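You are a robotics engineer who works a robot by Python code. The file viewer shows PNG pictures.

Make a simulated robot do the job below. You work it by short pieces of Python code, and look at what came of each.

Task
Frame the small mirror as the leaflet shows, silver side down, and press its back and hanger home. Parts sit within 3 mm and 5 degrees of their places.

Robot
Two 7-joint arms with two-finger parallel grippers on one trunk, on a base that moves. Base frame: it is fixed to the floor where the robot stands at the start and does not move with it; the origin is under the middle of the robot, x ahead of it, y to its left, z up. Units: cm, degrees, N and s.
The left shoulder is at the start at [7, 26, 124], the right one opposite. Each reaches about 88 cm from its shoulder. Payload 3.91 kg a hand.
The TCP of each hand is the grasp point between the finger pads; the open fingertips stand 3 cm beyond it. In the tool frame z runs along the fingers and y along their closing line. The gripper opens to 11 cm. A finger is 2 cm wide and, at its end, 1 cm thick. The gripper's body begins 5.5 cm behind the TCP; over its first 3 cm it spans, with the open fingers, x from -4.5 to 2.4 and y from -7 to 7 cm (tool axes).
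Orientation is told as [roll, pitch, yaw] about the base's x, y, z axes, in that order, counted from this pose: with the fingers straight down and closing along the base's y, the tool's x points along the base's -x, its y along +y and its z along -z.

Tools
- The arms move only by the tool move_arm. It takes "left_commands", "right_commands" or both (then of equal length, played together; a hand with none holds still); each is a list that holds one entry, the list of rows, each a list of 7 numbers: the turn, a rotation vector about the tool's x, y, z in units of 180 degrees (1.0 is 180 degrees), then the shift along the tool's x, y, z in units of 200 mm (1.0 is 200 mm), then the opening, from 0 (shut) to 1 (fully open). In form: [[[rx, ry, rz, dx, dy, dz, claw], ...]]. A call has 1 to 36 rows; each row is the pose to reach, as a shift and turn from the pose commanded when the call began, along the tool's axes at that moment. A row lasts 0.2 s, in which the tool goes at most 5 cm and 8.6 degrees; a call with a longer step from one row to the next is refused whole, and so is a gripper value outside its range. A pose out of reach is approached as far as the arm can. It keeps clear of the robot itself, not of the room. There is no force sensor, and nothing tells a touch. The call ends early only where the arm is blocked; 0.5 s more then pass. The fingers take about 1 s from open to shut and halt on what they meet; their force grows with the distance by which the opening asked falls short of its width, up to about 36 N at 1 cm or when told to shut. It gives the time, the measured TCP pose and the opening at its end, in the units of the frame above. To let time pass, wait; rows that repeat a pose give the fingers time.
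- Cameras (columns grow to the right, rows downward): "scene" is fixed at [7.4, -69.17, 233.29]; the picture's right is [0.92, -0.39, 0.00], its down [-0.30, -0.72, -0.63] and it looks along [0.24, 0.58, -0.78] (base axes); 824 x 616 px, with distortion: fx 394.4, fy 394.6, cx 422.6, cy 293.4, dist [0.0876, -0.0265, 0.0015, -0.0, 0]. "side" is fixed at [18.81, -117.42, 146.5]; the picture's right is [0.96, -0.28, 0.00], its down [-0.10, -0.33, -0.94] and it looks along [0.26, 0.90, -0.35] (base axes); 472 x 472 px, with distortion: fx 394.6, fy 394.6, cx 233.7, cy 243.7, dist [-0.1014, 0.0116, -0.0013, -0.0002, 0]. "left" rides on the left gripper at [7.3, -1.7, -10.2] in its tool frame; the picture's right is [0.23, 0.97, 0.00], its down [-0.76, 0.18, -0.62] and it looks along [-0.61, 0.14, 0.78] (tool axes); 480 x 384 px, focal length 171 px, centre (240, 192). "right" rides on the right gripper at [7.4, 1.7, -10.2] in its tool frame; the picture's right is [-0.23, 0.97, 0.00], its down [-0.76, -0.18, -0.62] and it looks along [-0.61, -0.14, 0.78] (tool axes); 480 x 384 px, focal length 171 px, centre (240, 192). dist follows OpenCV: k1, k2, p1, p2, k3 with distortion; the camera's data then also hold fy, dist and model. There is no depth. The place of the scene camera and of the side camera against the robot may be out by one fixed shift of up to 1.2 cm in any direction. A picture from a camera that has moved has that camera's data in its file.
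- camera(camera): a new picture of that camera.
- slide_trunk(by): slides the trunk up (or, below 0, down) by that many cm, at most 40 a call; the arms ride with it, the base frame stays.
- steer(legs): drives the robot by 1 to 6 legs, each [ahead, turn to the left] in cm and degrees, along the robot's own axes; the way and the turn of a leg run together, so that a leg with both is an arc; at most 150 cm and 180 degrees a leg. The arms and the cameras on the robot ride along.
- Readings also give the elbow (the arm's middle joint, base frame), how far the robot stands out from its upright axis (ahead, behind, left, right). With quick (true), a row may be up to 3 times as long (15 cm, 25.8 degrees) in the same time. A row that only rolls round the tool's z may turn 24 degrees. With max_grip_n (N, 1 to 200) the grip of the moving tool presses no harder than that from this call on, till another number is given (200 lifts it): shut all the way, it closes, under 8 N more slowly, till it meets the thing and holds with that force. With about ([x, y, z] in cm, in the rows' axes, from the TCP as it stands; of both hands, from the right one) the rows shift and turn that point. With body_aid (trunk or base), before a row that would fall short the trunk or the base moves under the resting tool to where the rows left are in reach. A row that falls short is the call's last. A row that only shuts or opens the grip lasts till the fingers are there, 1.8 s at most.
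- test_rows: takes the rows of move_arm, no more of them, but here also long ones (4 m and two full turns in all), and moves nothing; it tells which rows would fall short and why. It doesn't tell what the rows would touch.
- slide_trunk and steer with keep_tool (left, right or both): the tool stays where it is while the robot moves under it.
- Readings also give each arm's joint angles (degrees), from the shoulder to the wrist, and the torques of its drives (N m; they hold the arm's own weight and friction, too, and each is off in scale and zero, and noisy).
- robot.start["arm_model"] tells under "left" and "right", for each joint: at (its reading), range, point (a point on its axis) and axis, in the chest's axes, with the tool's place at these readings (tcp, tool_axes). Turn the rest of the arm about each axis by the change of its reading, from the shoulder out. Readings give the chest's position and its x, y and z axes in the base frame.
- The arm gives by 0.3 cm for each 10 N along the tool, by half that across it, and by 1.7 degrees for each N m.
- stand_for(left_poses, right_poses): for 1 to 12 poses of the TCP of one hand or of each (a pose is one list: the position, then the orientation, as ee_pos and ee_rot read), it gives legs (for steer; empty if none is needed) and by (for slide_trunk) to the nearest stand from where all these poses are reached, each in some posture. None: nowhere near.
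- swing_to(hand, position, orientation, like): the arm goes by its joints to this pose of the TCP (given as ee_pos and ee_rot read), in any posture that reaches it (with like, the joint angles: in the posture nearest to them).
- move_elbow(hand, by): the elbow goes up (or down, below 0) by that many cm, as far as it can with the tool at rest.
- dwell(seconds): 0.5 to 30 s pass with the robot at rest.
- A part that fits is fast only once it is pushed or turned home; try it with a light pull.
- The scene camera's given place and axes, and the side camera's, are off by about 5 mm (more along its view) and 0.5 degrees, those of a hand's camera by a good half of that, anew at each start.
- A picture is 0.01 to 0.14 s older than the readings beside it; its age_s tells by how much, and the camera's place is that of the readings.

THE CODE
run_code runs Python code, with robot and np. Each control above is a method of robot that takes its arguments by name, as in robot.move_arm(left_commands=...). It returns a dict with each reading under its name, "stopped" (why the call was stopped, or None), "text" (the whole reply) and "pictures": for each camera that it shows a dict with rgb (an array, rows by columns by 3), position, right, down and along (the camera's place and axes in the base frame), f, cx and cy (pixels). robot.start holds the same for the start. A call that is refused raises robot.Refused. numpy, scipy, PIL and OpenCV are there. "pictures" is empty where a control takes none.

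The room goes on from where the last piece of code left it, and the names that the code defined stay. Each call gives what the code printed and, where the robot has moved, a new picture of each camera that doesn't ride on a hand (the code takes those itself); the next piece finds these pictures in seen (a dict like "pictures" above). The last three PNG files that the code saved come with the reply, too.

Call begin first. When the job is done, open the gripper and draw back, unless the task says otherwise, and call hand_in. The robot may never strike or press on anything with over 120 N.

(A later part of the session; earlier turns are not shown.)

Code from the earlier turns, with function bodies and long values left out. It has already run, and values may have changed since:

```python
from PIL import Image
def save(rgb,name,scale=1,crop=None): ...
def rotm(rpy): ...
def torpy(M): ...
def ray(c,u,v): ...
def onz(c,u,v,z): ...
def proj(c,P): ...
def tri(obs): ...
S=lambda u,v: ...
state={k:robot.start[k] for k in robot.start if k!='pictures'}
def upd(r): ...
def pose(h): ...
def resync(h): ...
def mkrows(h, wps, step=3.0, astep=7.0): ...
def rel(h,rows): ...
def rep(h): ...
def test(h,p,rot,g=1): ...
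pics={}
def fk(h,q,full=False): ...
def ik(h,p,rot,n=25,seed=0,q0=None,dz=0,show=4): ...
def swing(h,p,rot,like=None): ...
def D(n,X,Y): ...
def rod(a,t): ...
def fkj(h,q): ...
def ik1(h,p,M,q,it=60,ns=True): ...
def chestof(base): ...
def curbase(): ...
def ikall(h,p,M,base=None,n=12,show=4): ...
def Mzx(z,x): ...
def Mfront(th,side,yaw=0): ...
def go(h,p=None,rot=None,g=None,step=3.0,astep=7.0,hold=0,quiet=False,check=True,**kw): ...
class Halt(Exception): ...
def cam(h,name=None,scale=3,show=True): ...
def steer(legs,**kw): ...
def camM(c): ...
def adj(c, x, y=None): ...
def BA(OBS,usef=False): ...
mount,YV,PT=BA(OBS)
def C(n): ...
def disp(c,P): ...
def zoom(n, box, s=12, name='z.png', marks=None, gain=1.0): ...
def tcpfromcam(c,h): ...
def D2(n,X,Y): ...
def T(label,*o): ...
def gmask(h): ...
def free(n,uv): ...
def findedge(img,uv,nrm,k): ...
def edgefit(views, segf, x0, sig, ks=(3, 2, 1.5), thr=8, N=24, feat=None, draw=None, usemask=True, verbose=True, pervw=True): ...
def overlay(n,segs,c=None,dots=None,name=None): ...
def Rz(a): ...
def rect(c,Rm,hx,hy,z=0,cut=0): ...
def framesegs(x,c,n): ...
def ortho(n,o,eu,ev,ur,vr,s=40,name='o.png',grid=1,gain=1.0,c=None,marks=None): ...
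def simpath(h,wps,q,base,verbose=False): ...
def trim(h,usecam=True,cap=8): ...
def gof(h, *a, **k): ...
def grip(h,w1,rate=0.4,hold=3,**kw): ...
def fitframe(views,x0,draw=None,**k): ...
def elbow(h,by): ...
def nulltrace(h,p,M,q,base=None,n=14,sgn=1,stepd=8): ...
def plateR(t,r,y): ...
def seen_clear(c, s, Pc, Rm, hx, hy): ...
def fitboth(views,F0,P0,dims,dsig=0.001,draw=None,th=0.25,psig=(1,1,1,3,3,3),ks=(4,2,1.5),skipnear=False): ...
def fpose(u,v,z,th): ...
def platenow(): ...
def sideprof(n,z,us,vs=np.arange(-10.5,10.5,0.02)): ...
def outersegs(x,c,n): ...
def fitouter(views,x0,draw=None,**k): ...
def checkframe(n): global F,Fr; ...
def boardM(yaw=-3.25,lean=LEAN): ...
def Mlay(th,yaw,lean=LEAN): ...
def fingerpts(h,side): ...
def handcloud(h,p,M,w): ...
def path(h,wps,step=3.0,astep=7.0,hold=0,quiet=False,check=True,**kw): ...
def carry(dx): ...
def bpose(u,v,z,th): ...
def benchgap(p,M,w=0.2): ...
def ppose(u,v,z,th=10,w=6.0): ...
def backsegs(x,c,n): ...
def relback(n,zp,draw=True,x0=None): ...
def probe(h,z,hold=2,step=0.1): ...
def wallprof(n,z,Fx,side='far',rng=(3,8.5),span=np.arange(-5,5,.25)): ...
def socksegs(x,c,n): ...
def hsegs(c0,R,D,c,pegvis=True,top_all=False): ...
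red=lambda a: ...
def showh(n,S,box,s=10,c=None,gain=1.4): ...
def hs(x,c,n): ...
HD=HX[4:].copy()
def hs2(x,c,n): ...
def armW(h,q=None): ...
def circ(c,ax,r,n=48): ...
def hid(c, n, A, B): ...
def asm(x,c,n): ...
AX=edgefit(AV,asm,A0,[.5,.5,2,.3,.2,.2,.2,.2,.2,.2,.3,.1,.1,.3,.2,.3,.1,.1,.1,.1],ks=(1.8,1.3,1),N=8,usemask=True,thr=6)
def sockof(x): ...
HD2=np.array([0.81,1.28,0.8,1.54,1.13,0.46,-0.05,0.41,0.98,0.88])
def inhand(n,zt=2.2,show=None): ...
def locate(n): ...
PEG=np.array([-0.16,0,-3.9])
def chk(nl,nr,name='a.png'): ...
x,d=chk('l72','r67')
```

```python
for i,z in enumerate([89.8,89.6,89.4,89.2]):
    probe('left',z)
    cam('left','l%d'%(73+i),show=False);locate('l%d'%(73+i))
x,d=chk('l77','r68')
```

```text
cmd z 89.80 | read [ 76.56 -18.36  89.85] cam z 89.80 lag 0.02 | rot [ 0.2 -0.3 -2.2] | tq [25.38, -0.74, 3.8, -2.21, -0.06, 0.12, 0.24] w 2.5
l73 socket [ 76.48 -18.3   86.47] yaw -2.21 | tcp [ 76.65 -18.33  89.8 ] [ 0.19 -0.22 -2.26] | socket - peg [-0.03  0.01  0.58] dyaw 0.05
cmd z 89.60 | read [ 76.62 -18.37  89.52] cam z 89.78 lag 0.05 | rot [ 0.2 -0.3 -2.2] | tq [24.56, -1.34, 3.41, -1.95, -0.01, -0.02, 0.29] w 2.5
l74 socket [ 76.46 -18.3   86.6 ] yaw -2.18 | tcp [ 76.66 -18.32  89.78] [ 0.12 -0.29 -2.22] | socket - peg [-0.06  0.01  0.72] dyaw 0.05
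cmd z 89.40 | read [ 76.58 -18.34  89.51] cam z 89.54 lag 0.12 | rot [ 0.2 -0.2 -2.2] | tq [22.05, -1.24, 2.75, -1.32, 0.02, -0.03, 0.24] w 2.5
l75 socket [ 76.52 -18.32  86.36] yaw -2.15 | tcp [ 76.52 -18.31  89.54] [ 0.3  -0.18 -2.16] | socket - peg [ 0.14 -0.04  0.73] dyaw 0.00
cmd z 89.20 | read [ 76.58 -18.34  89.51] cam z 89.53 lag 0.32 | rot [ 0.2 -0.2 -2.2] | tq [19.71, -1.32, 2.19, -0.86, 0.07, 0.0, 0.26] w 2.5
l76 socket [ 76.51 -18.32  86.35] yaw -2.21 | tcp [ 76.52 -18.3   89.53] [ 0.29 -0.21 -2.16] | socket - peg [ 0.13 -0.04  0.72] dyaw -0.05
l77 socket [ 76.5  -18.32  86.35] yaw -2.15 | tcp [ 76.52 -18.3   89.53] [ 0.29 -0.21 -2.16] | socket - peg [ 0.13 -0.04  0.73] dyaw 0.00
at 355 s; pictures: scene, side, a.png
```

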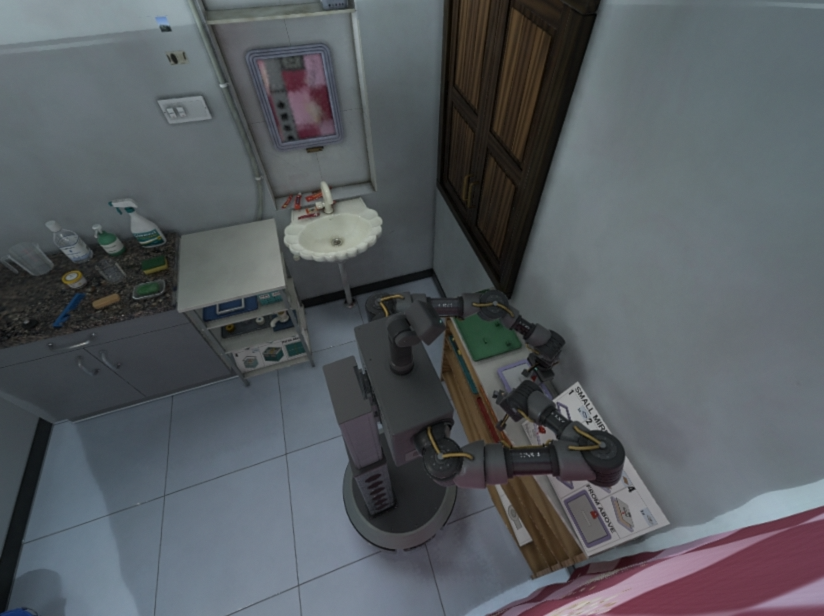

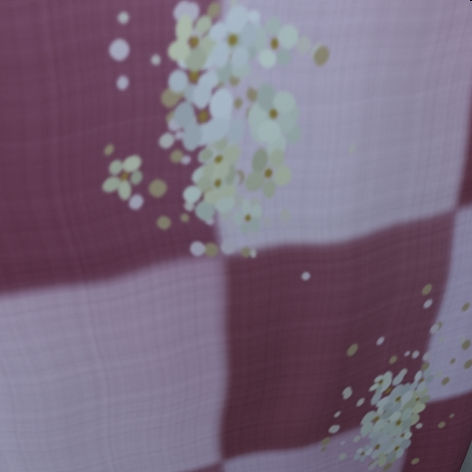

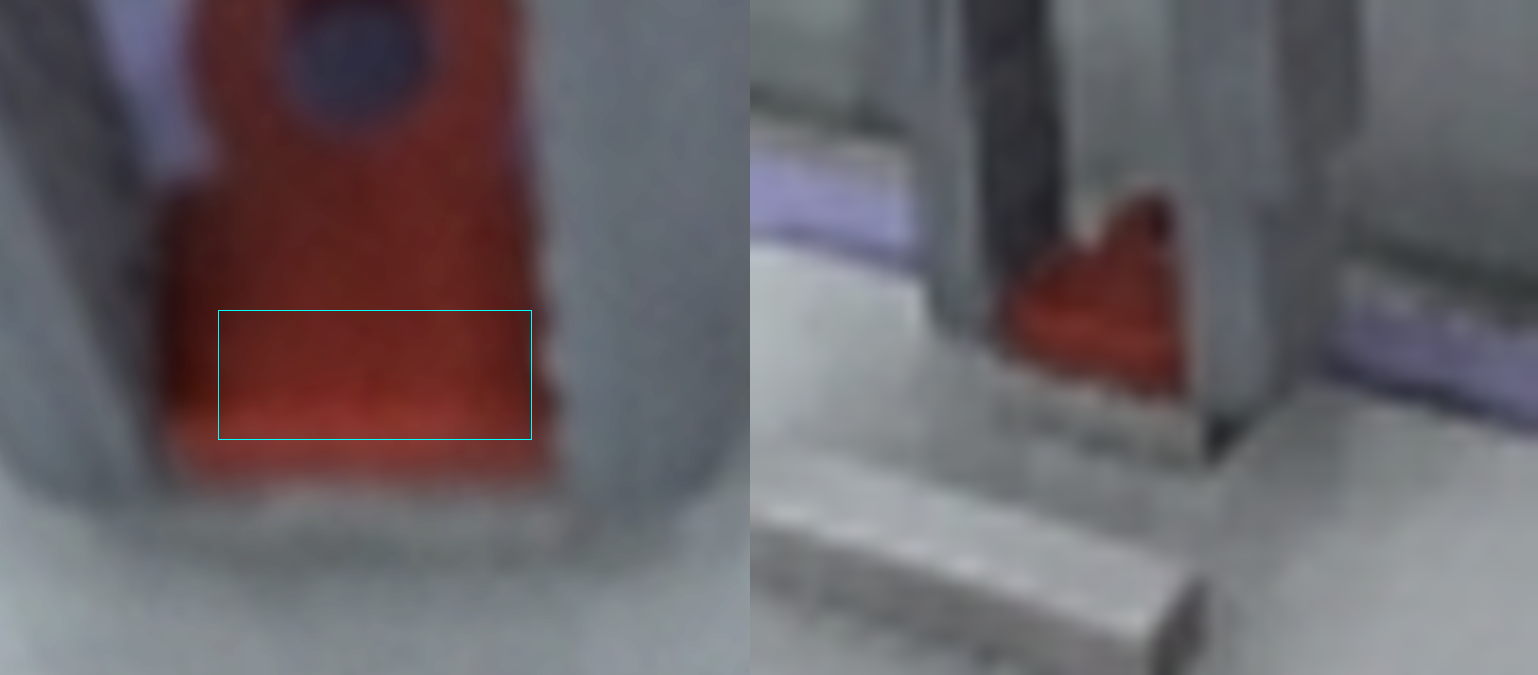

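```python
for i,z in enumerate([89.0,88.8,88.6]):
    probe('left',z)
    cam('left','l%d'%(78+i),show=False);locate('l%d'%(78+i));print('   in hand',inhand('l%d'%(78+i)))
x,d=chk('l81','r69')
```

```text
cmd z 89.00 | read [ 76.58 -18.34  89.51] cam z 89.53 lag 0.52 | rot [ 0.2 -0.2 -2.2] | tq [18.15, -1.23, 1.55, -1.0, 0.17, -0.05, 0.25] w 2.5
l78 socket [ 76.37 -18.31  86.36] yaw -2.11 | tcp [ 76.52 -18.3   89.53] [ 0.29 -0.25 -2.16] | socket - peg [-0.01 -0.03  0.73] dyaw 0.05
   in hand [-0.18 -0.06 -2.2   0.02]
cmd z 88.80 | read [ 76.57 -18.34  89.5 ] cam z 89.58 lag 0.74 | rot [ 0.2 -0.3 -2.2] | tq [15.98, -0.97, 0.81, -0.18, 0.15, -0.02, 0.28] w 2.5
l79 socket [ 76.53 -18.27  86.41] yaw -2.18 | tcp [ 76.71 -18.26  89.58] [ 0.22 -0.38 -2.24] | socket - peg [-0.05 -0.03  0.73] dyaw 0.07
   in hand [-0.19 -0.07 -2.2   0.01]
cmd z 88.60 | read [ 76.57 -18.34  89.5 ] cam z 89.57 lag 0.94 | rot [ 0.2 -0.4 -2.2] | tq [13.71, -1.32, 0.37, -0.18, 0.28, -0.06, 0.31] w 2.5
l80 socket [ 76.54 -18.27  86.41] yaw -2.19 | tcp [ 76.71 -18.26  89.57] [ 0.21 -0.5  -2.25] | socket - peg [-0.05 -0.03  0.74] dyaw 0.06
   in hand [-0.19 -0.07 -2.2   0.02]
l81 socket [ 76.53 -18.27  86.41] yaw -2.18 | tcp [ 76.71 -18.26  89.57] [ 0.21 -0.5  -2.25] | socket - peg [-0.05 -0.03  0.74] dyaw 0.07
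at 358 s; pictures: scene, side, a.png
```

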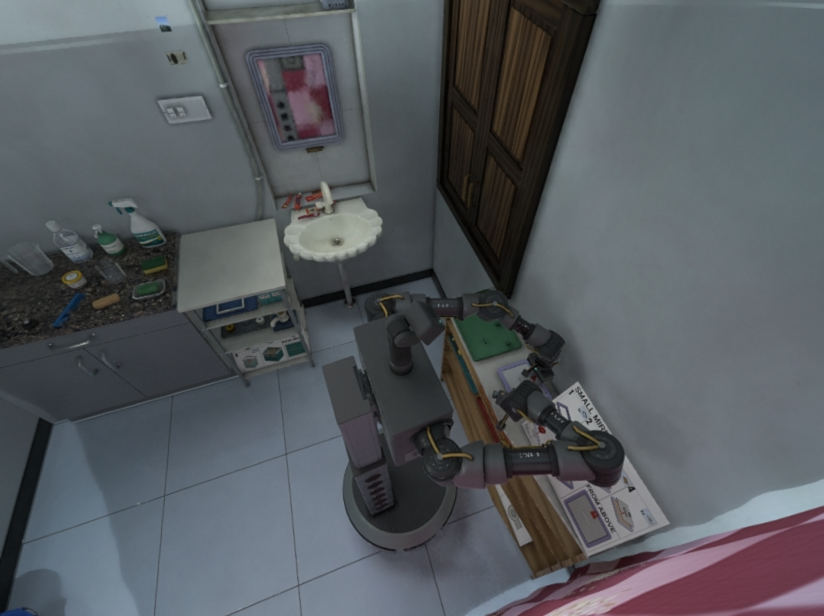

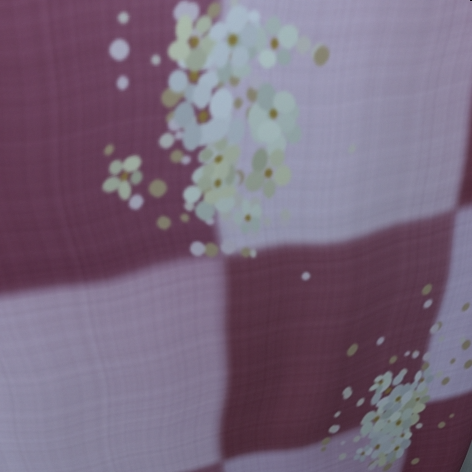

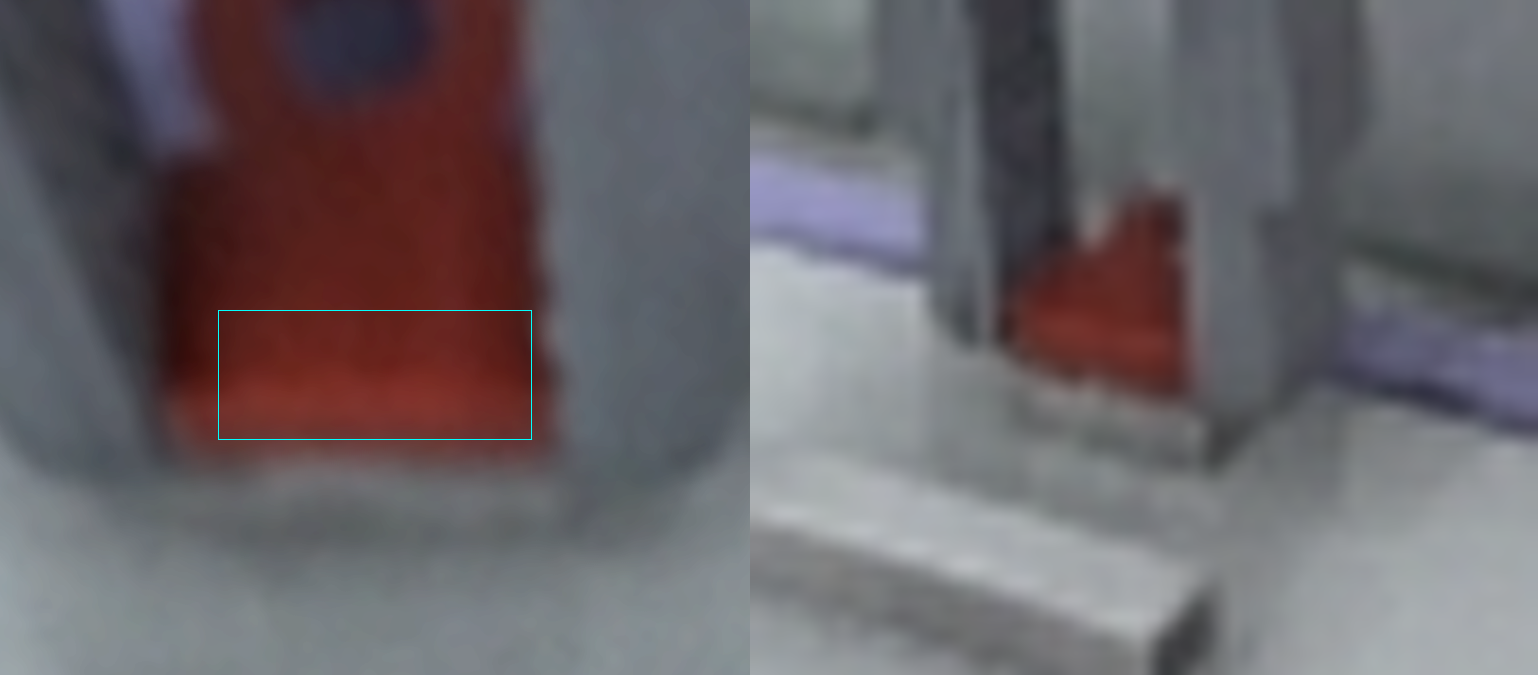

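```python
probe('left',89.55,step=0.15)
cam('left','l82',show=False);cam('right','r70',show=False);locate('l82')
probe('left',89.95,step=0.08,hold=3)
x,d=chk('l83','r71')
def diffim(n0,n1,box,s):
    a=zoom(n0,box,s,None,gain=1.3);b=zoom(n1,box,s,None,gain=1.3)
    return np.hstack([a,b,np.clip(128+3*(b.astype(int)-a),0,255).astype(np.uint8)])
Image.fromarray(diffim('r70','r71',(555,180,960,480),4.5)).save('b.png')
```

```text
cmd z 89.55 | read [ 76.58 -18.34  89.5 ] cam z 89.58 lag -0.01 | rot [ 0.2 -0.4 -2.3] | tq [22.87, -1.8, 3.02, -2.42, 0.06, 0.07, 0.22] w 2.5
l82 socket [ 76.53 -18.27  86.42] yaw -2.19 | tcp [ 76.72 -18.26  89.58] [ 0.23 -0.34 -2.26] | socket - peg [-0.05 -0.03  0.73] dyaw 0.07
cmd z 89.95 | read [ 76.5  -18.36  89.91] cam z 89.93 lag -0.03 | rot [ 0.2 -0.4 -2.2] | tq [25.92, -1.3, 3.85, -2.76, -0.06, 0.09, 0.22] w 2.5
l83 socket [ 76.41 -18.38  86.72] yaw -2.13 | tcp [ 76.59 -18.35  89.93] [ 0.11 -0.52 -2.27] | socket - peg [-0.05 -0.04  0.69] dyaw 0.14
at 361 s; pictures: scene, side, a.png, b.png
```

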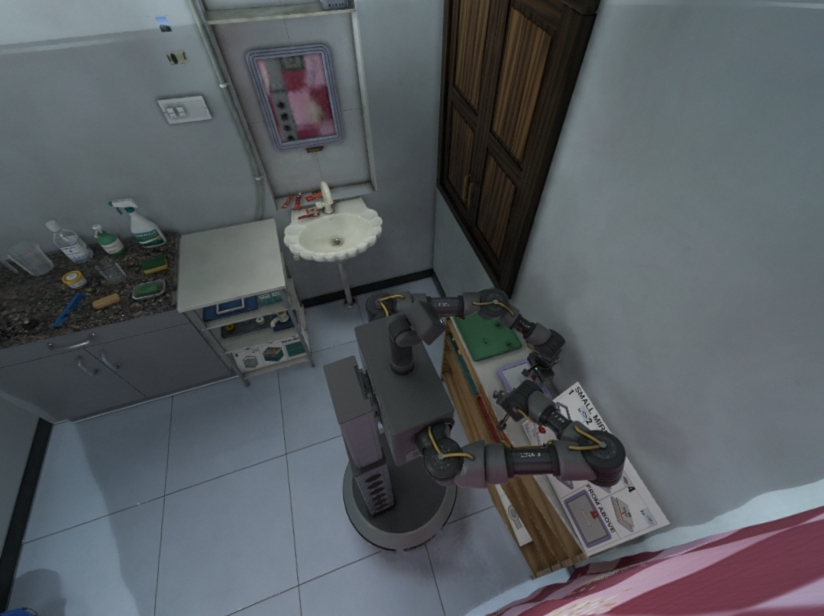

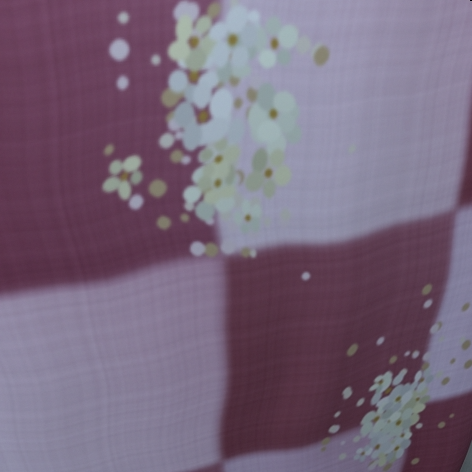

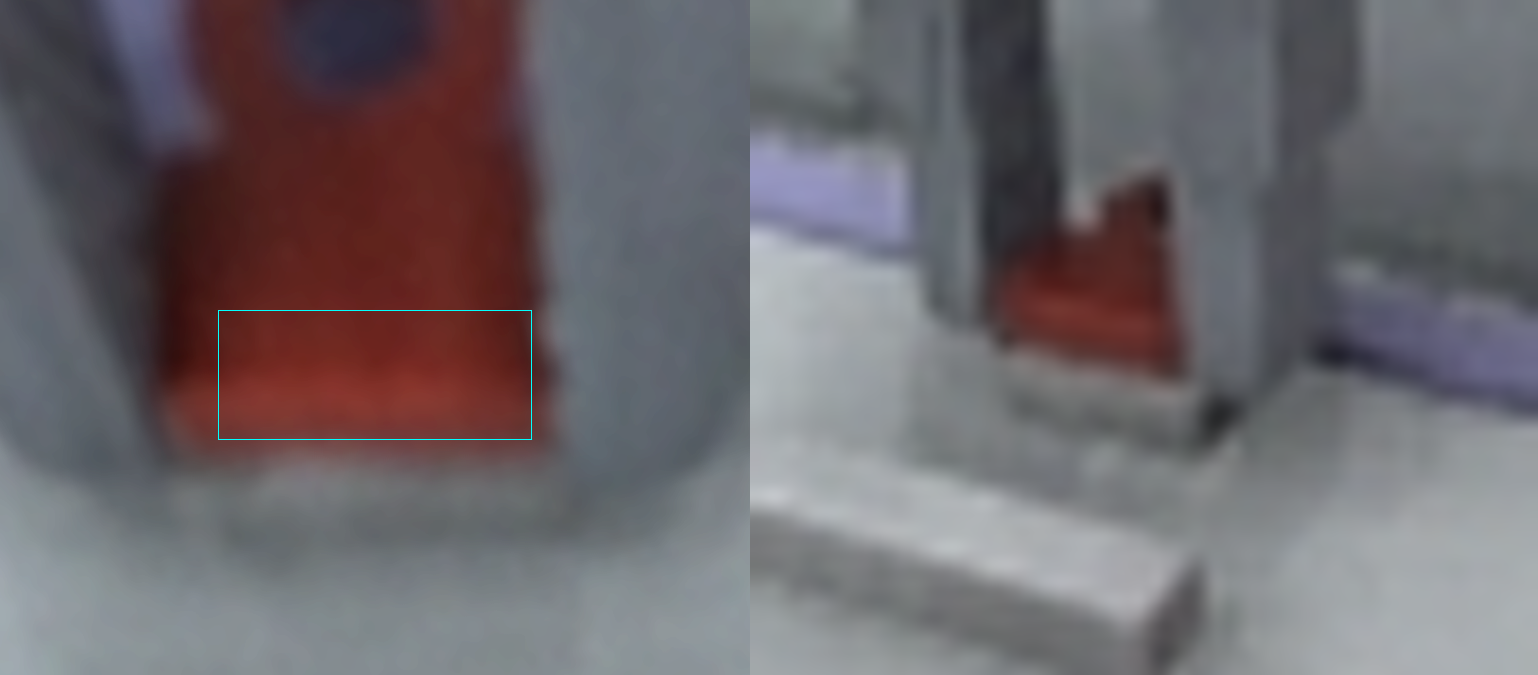

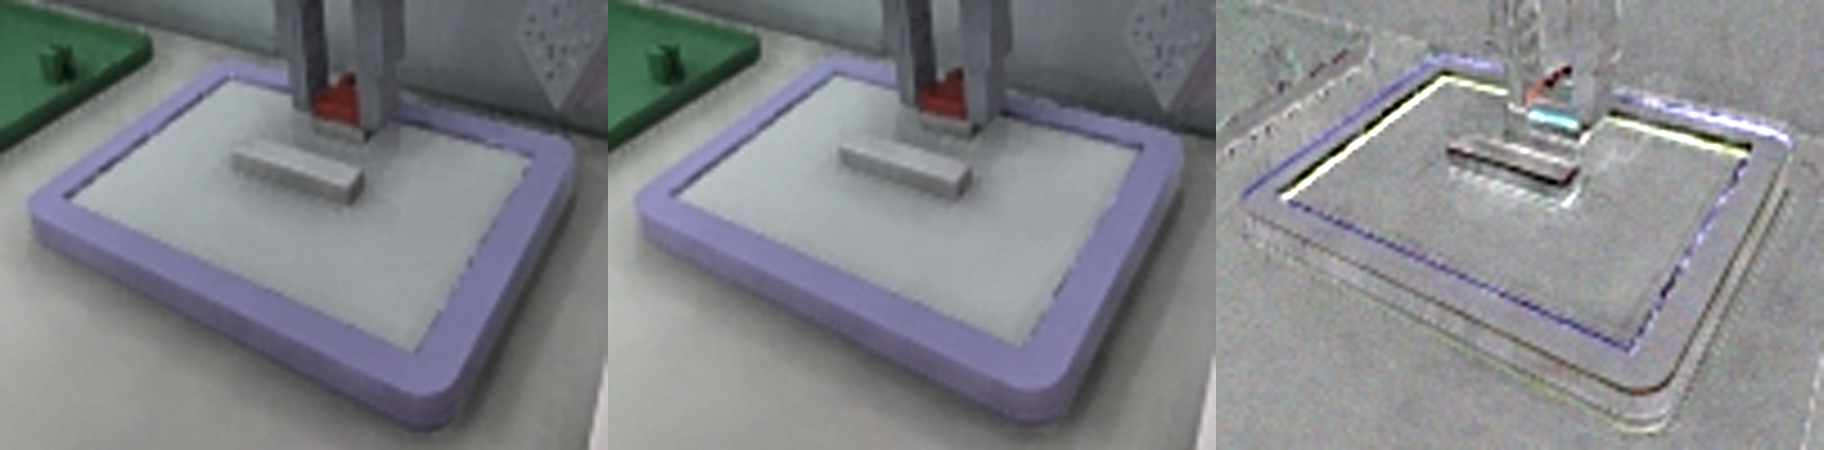

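```python
probe('left',89.5,step=0.08)
probe('left',88.9,step=0.15)
probe('left',89.52,step=0.15)
grip('left',2.5,rate=0.3,hold=1)
grip('left',4.5,rate=0.25,hold=2)
go('left',[76.6,-18.3,92],step=0.5)
gof('left',[76.0,-18.3,95],[0,-5,-5],step=1)
cam('left','l84');cam('right','r72',show=False)
zoom('r72',(555,180,960,480),9,'b.png',gain=1.3);
```

```text
cmd z 89.50 | read [ 76.58 -18.27  89.62] cam z 89.62 lag 0.12 | rot [ 0.3 -0.3 -2.2] | tq [23.11, -1.8, 2.81, -2.36, -0.01, 0.14, 0.2] w 2.5
cmd z 88.90 | read [ 76.57 -18.27  89.62] cam z 89.62 lag 0.72 | rot [ 0.2 -0.4 -2.2] | tq [17.17, -1.72, 1.25, -0.77, 0.15, 0.08, 0.25] w 2.5
cmd z 89.52 | read [ 76.58 -18.27  89.62] cam z 89.62 lag 0.10 | rot [ 0.2 -0.3 -2.3] | tq [23.09, -1.54, 2.72, -2.19, 0.01, 0.09, 0.19] w 2.5
left pos [ 76.61 -18.25  89.43] rot [ 0.1 -0.2 -2.4] w 2.55 | cmd [ 76.61 -18.3   89.52] [ 0.05 -0.07 -2.12] t 367.5
left pos [ 76.63 -18.28  89.44] rot [ 0.2  0.  -2.3] w 4.5 | cmd [ 76.61 -18.3   89.52] [ 0.05 -0.07 -2.12] t 370.3
left pos [ 76.55 -18.41  91.98] rot [ 0.2  0.  -2.3] w 4.5 | cmd [ 76.6 -18.3  92. ] [ 0.05 -0.07 -2.12] t 371.8
    q [93.2, -12.8, -114.9, 51.9, -71.3, 17.8, 154.7]
left pos [ 75.89 -18.32  94.97] rot [ 0.  -5.  -5.2] w 4.5 | cmd [ 75.98 -18.31  95.  ] [ 0.   -5.   -5.05] t 373.1
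    q [97.9, -8.6, -112.3, 65.1, -70.0, 12.1, 160.2]
at 373 s; pictures: scene, side, l84.png, b.png
```

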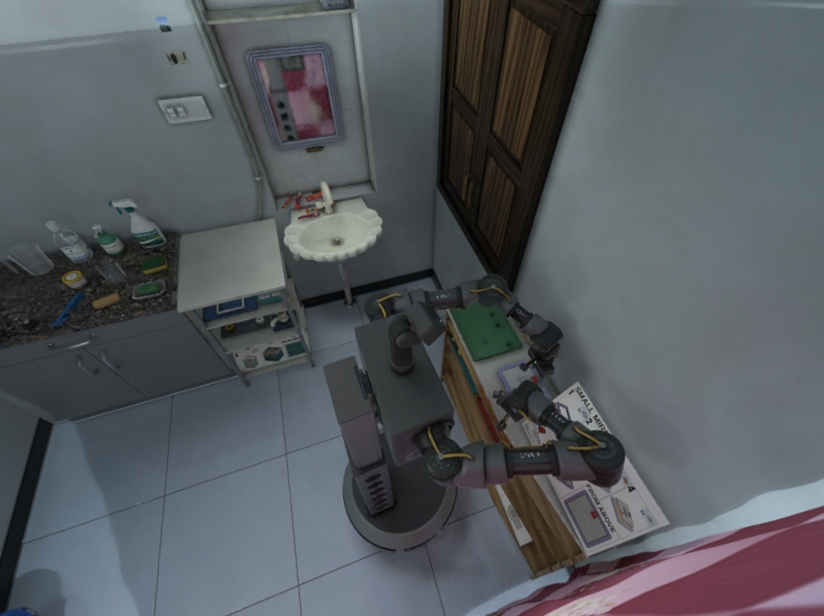

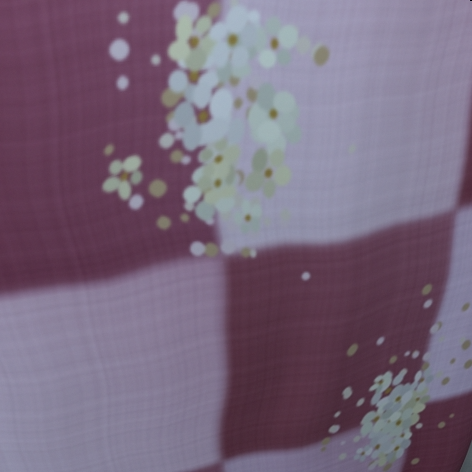

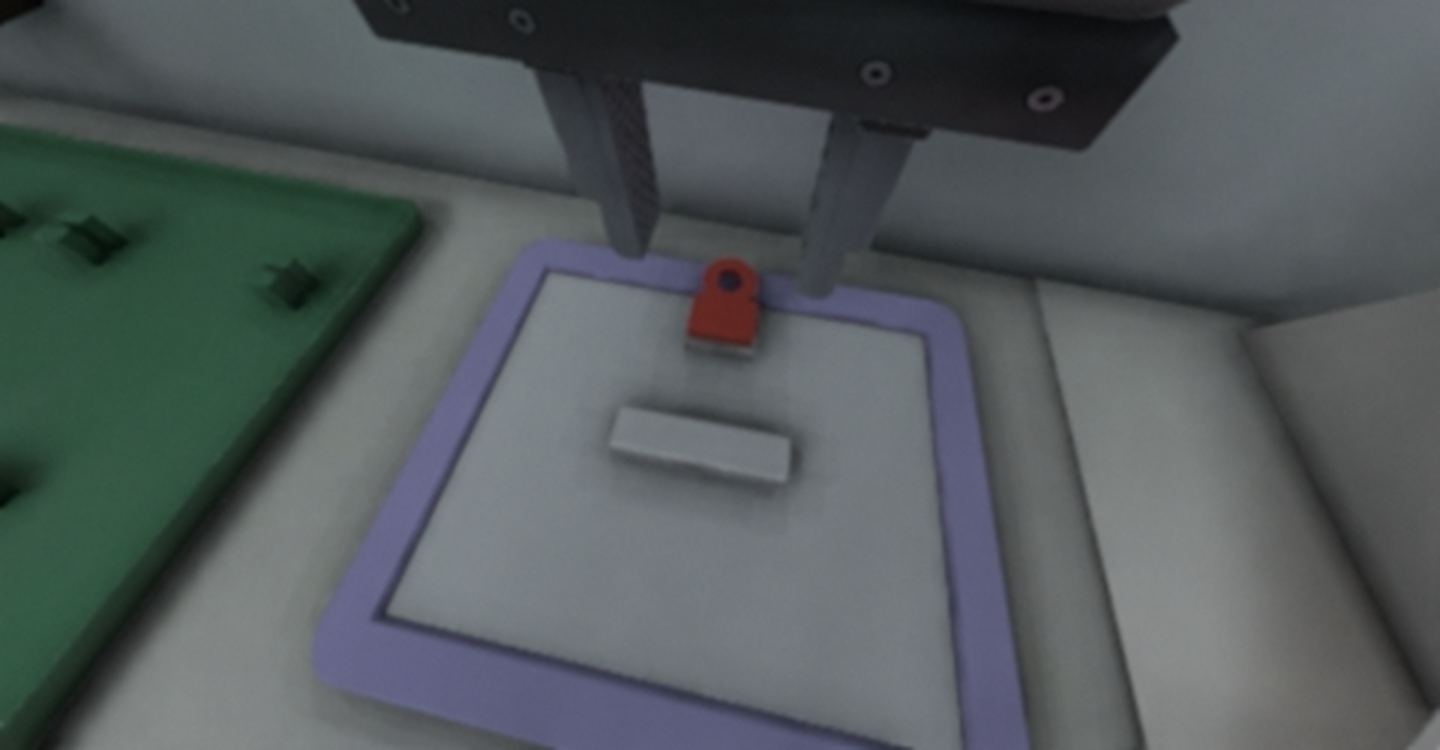

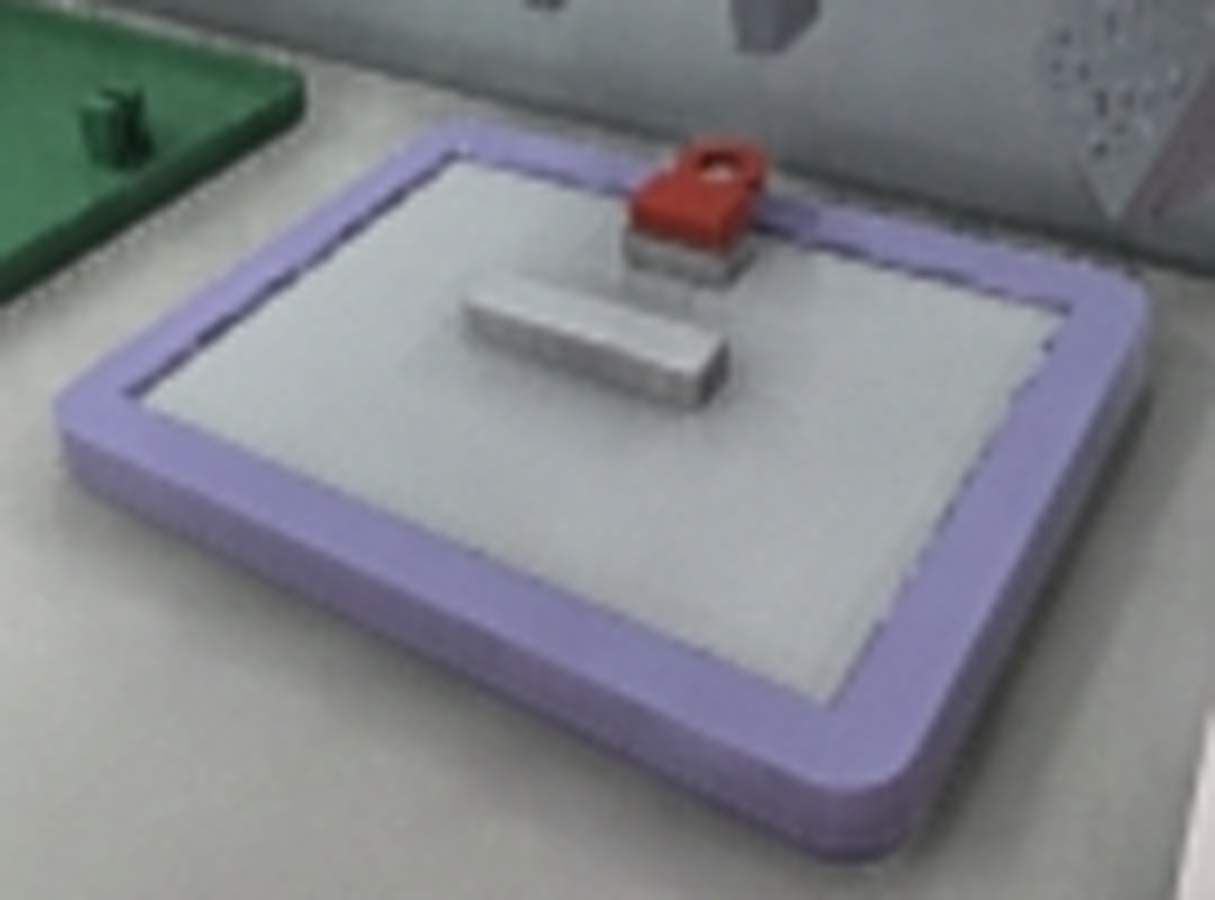

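```python
gof('left',[75,-17.5,93],[0,-30,-30],step=1.5,astep=5)
cam('left','l85',show=False)
gof('left',[76.2,-17,93],[0,-35,-80],step=1.5,astep=6)
cam('left','l86',show=False)
Image.fromarray(np.hstack([zoom(n,(540,210,900,510),7,None,gain=1.4) for n in ['l85','l86']])).save('a.png')
def both(x,c,n):
    S=asm(np.r_[x[:4],AX[4:]],c,'l0')[:-8]
    s=sockof(np.r_[x[:4],AX[4:]]);R=Rz(x[2])
    return S
xx=edgefit(['l84','l85','l86','r72'],both,AX[:4],[.5,.5,2,.3],ks=(2,1.3,1),N=8,thr=6)
s_=sockof(np.r_[xx,AX[4:]])
hx_=edgefit(['l84','l85','l86','r72'],lambda x,c,n:hsegs(x[:3],Rz(x[3]),HD2,c,pegvis=False),np.r_[s_+[0.05,0,0.8],xx[2]],[.5,.5,.5,3],ks=(2,1.5,1.2),N=6,feat=red,usemask=False,thr=4)
print('hanger top centre - socket top centre',hx_[:3]-s_,'dyaw',hx_[3]-xx[2])
```

```text
left pos [ 75.12 -17.61  93.05] rot [ -0.3 -30.  -29.8] w 4.5 | cmd [ 75.03 -17.51  93.01] [ -0.05 -30.   -29.98] t 375.2
    q [96.5, 4.7, -115.3, 95.3, -49.1, -21.5, 147.8]
left pos [ 76.17 -17.02  92.91] rot [  0.1 -34.9 -80. ] w 4.5 | cmd [ 76.21 -17.    92.98] [  0.03 -34.98 -80.01] t 377.5
    q [95.8, 13.2, -120.7, 86.3, -25.7, 9.7, 89.0]
n 722 med px 0.22 
 x [ 72.25 -18.08  -2.15  85.88] 
 sd [0.05 0.05 0.08 0.04]
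n 365 med px 0.21 
 x [ 76.87 -18.4   87.02  -1.68] 
 sd [0.08 0.06 0.07 0.57]
hanger top centre - socket top centre [ 0.43 -0.17  0.6 ] dyaw 0.46435234748439047
at 377 s; pictures: scene, side, a.png
```

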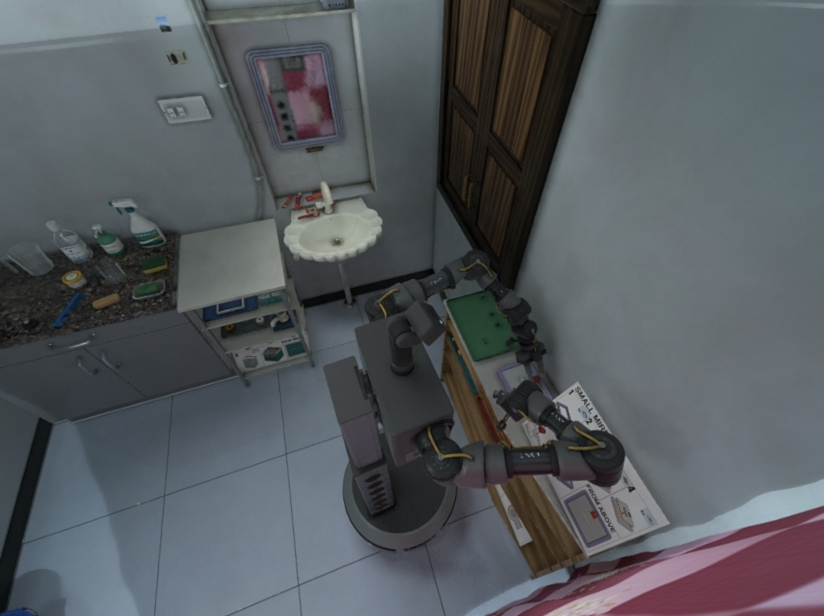

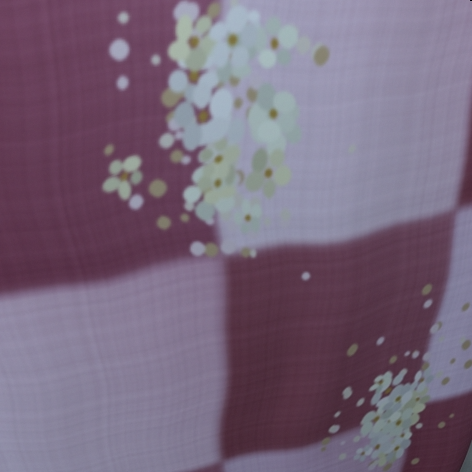

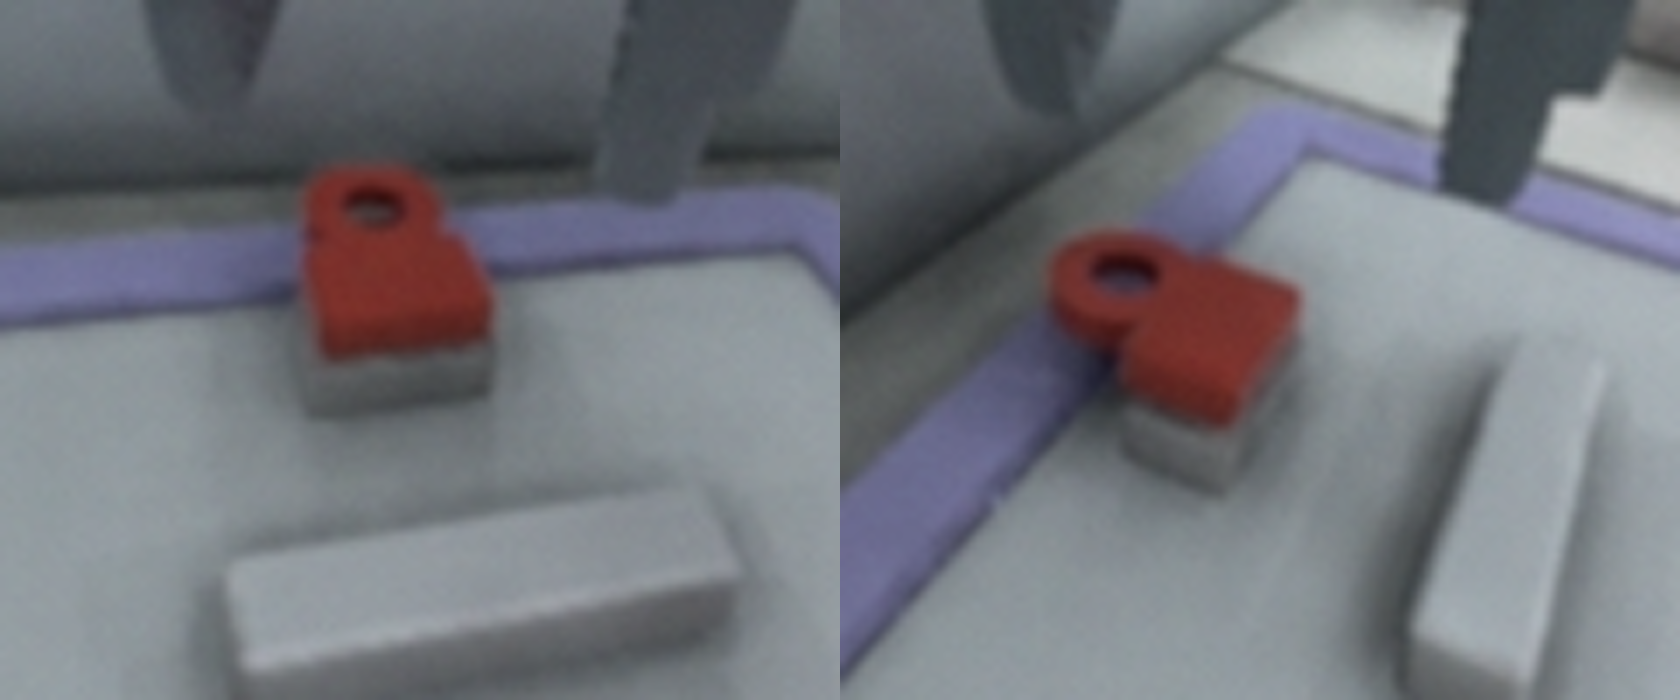

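```python
def joint(x,c,n):
    S=asm(np.r_[x[:4],AX[4:]],c,'l0')[:-8]
    s=sockof(np.r_[x[:4],AX[4:]]);R=Rz(x[2])
    # drop the rim edges that the hanger covers
    q0=disp(c,np.array([s+R@[0.8,0,0.7]]))[0]
    S=[None if sg is None or np.linalg.norm(disp(c,np.array([(sg[0]+sg[1])/2]))[0]-q0)<70 else sg for sg in S]
    H=hsegs(s+R@x[4:7],R@Rz(x[7]),HD,c,pegvis=False)
    return S+H
xj=edgefit(['l84','l85','l86','r72'],joint,np.r_[xx,0.1,0,0.75,0],[.5,.5,2,.3,.4,.4,.4,3],ks=(2,1.3,1),N=8,thr=6)
s_=sockof(np.r_[xj[:4],AX[4:]]);R_=Rz(xj[2])
ims=[]
for n in ['l85','l86']:
    c=adj(pics[n],mount['l'])
    ims.append(showh(n,joint(xj,c,n)+[sg[:2] for sg in rect(s_,R_,AX[18],AX[19])],(570,240,840,480),9))
Image.fromarray(np.hstack(ims)).save('a.png')
print('peg centre minus socket centre (frame axes):',xj[4]+HD[6],xj[5],' body underside above socket top:',xj[6]-HD[2],' yaw',xj[7])
```

```text
n 1042 med px 0.23 
 x [ 72.23 -18.1   -2.15  85.89   0.12   0.02   0.85  -2.27] 
 sd [0.05 0.05 0.08 0.04 0.02 0.02 0.02 0.62]
peg centre minus socket centre (frame axes): 0.014212271134366516 0.01984716562972144  body underside above socket top: 0.18834610504079563  yaw -2.268253842247509
at 377 s; pictures: a.png
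```

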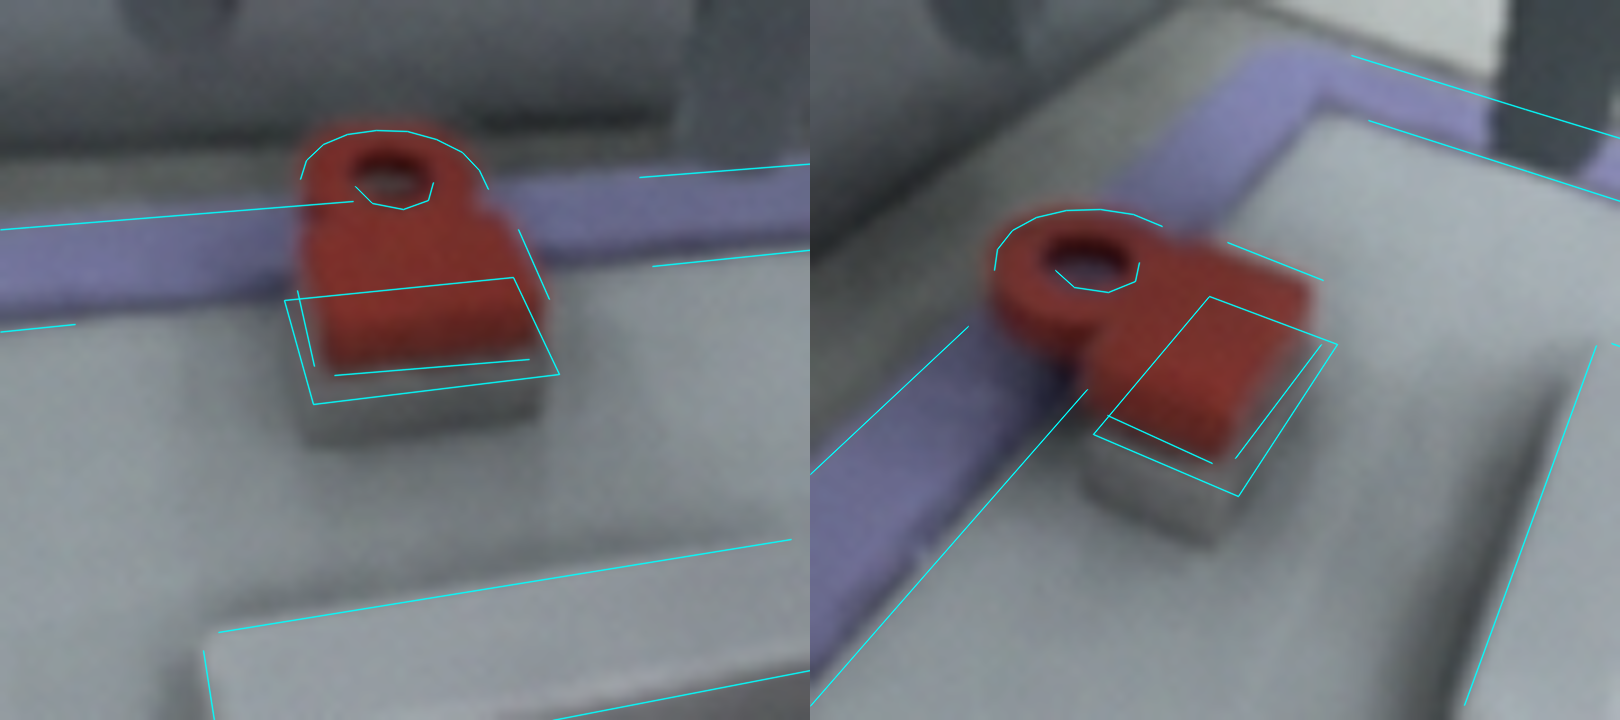

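```python
gof('left',[72,-12,101],[0,-15,-60],step=2,astep=6)
gof('left',[64,0,108],[0,-10,-50],g=1.0,step=2.5,astep=6)
gof('right',[58.5,-28.5,106],[0,-20,48])
robot.dwell(seconds=2)
cam('right','r73');cam('left','l87')
print(state['right_elbow'],state['left_elbow'])
```

```text
left pos [ 71.87 -12.   101.03] rot [  0.4 -15.2 -59.7] w 4.5 | cmd [ 71.98 -12.   101.01] [  0.09 -15.02 -59.95] t 379.1
    q [111.9, 10.8, -118.6, 100.0, -49.3, 9.3, 121.3]
left pos [ 63.9    0.   108.14] rot [  0.2  -9.9 -50. ] w 11.01 | cmd [ 63.98   0.   108.02] [  0.03  -9.97 -49.98] t 381.8
    q [125.0, 27.5, -117.0, 123.5, -57.8, 13.4, 135.4]
right pos [ 58.45 -28.63 105.97] rot [ -0.1 -20.3  47.9] w 10.99 | cmd [ 58.48 -28.52 105.98] [ -0.03 -20.07  47.97] t 382.9
    q [115.6, 28.3, -104.1, 139.8, -62.8, -4.9, 153.5]
[56.32, -57.44, 137.67] [54.09, 24.86, 142.17]
at 385 s; pictures: scene, side, r73.png, l87.png
```

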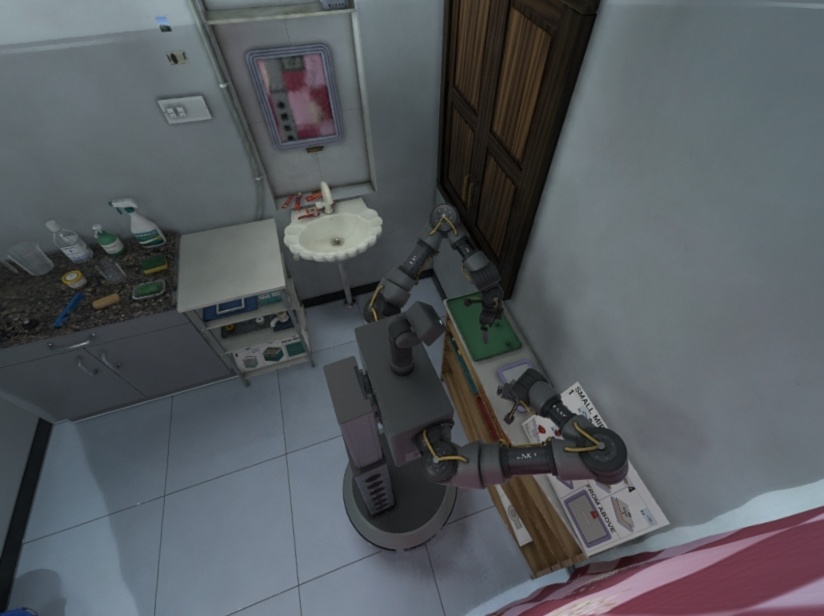

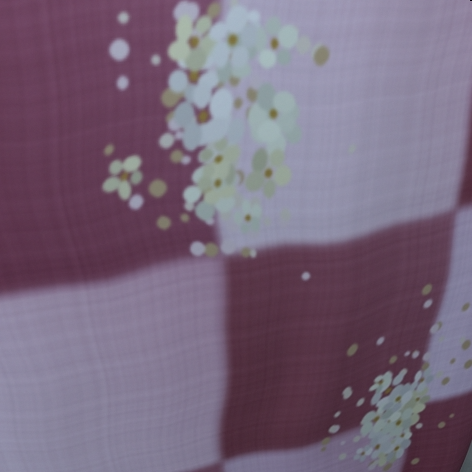

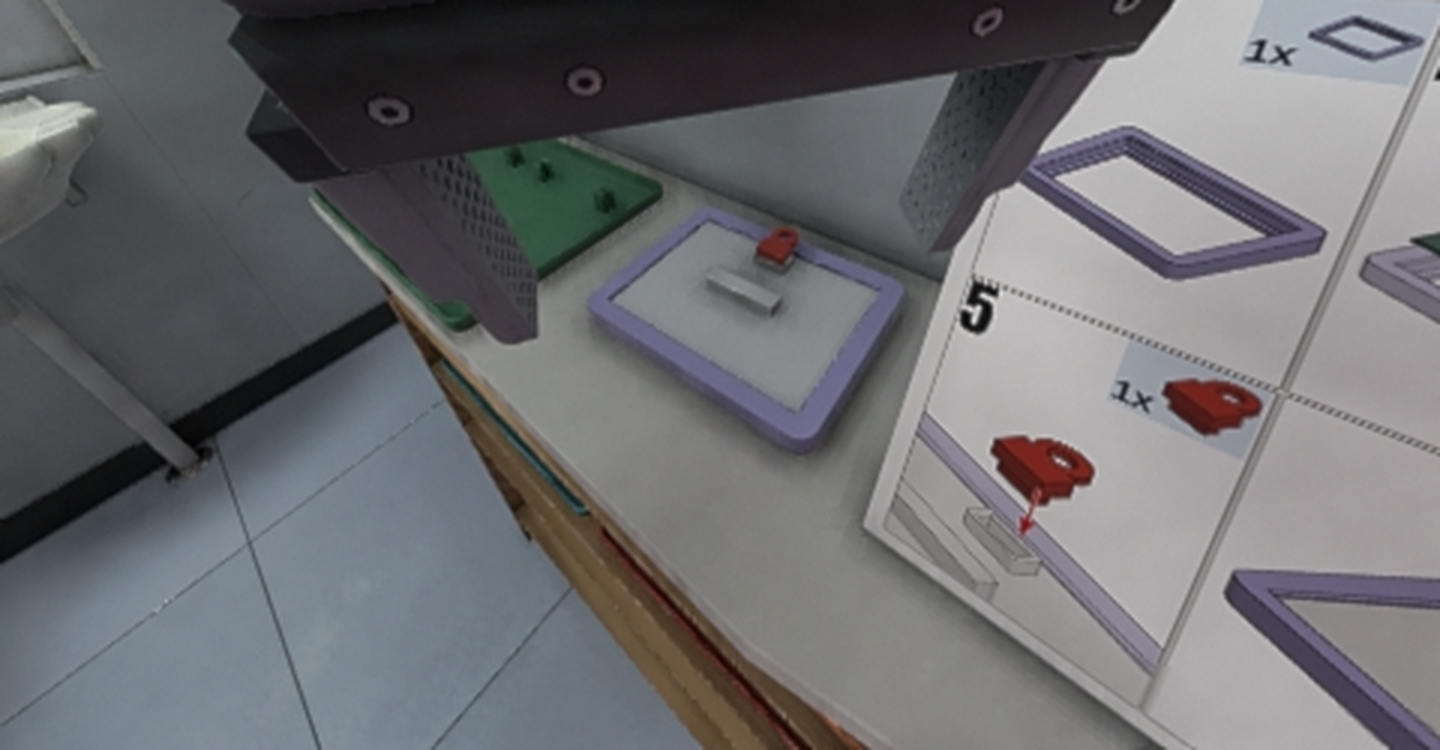

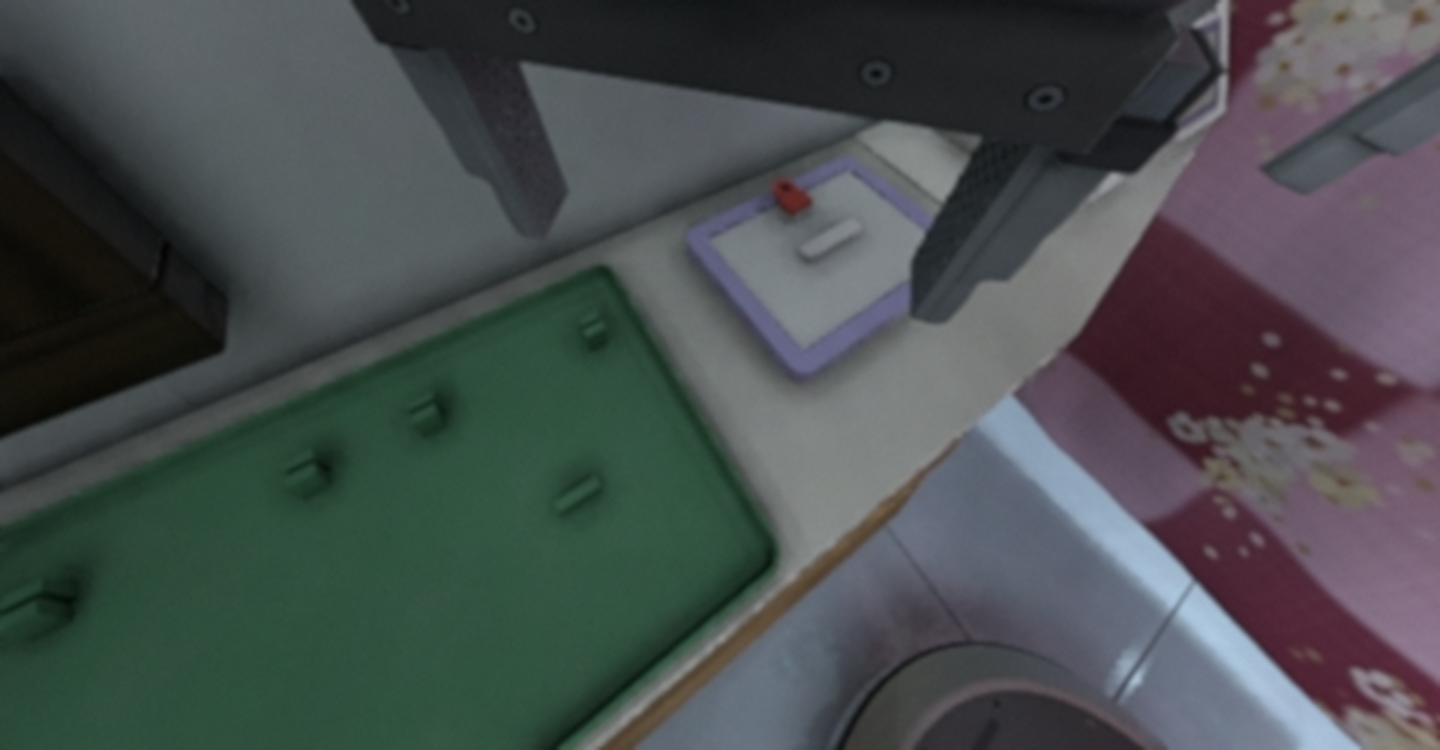

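Request:
hand_in()

```text
Handed in.
```

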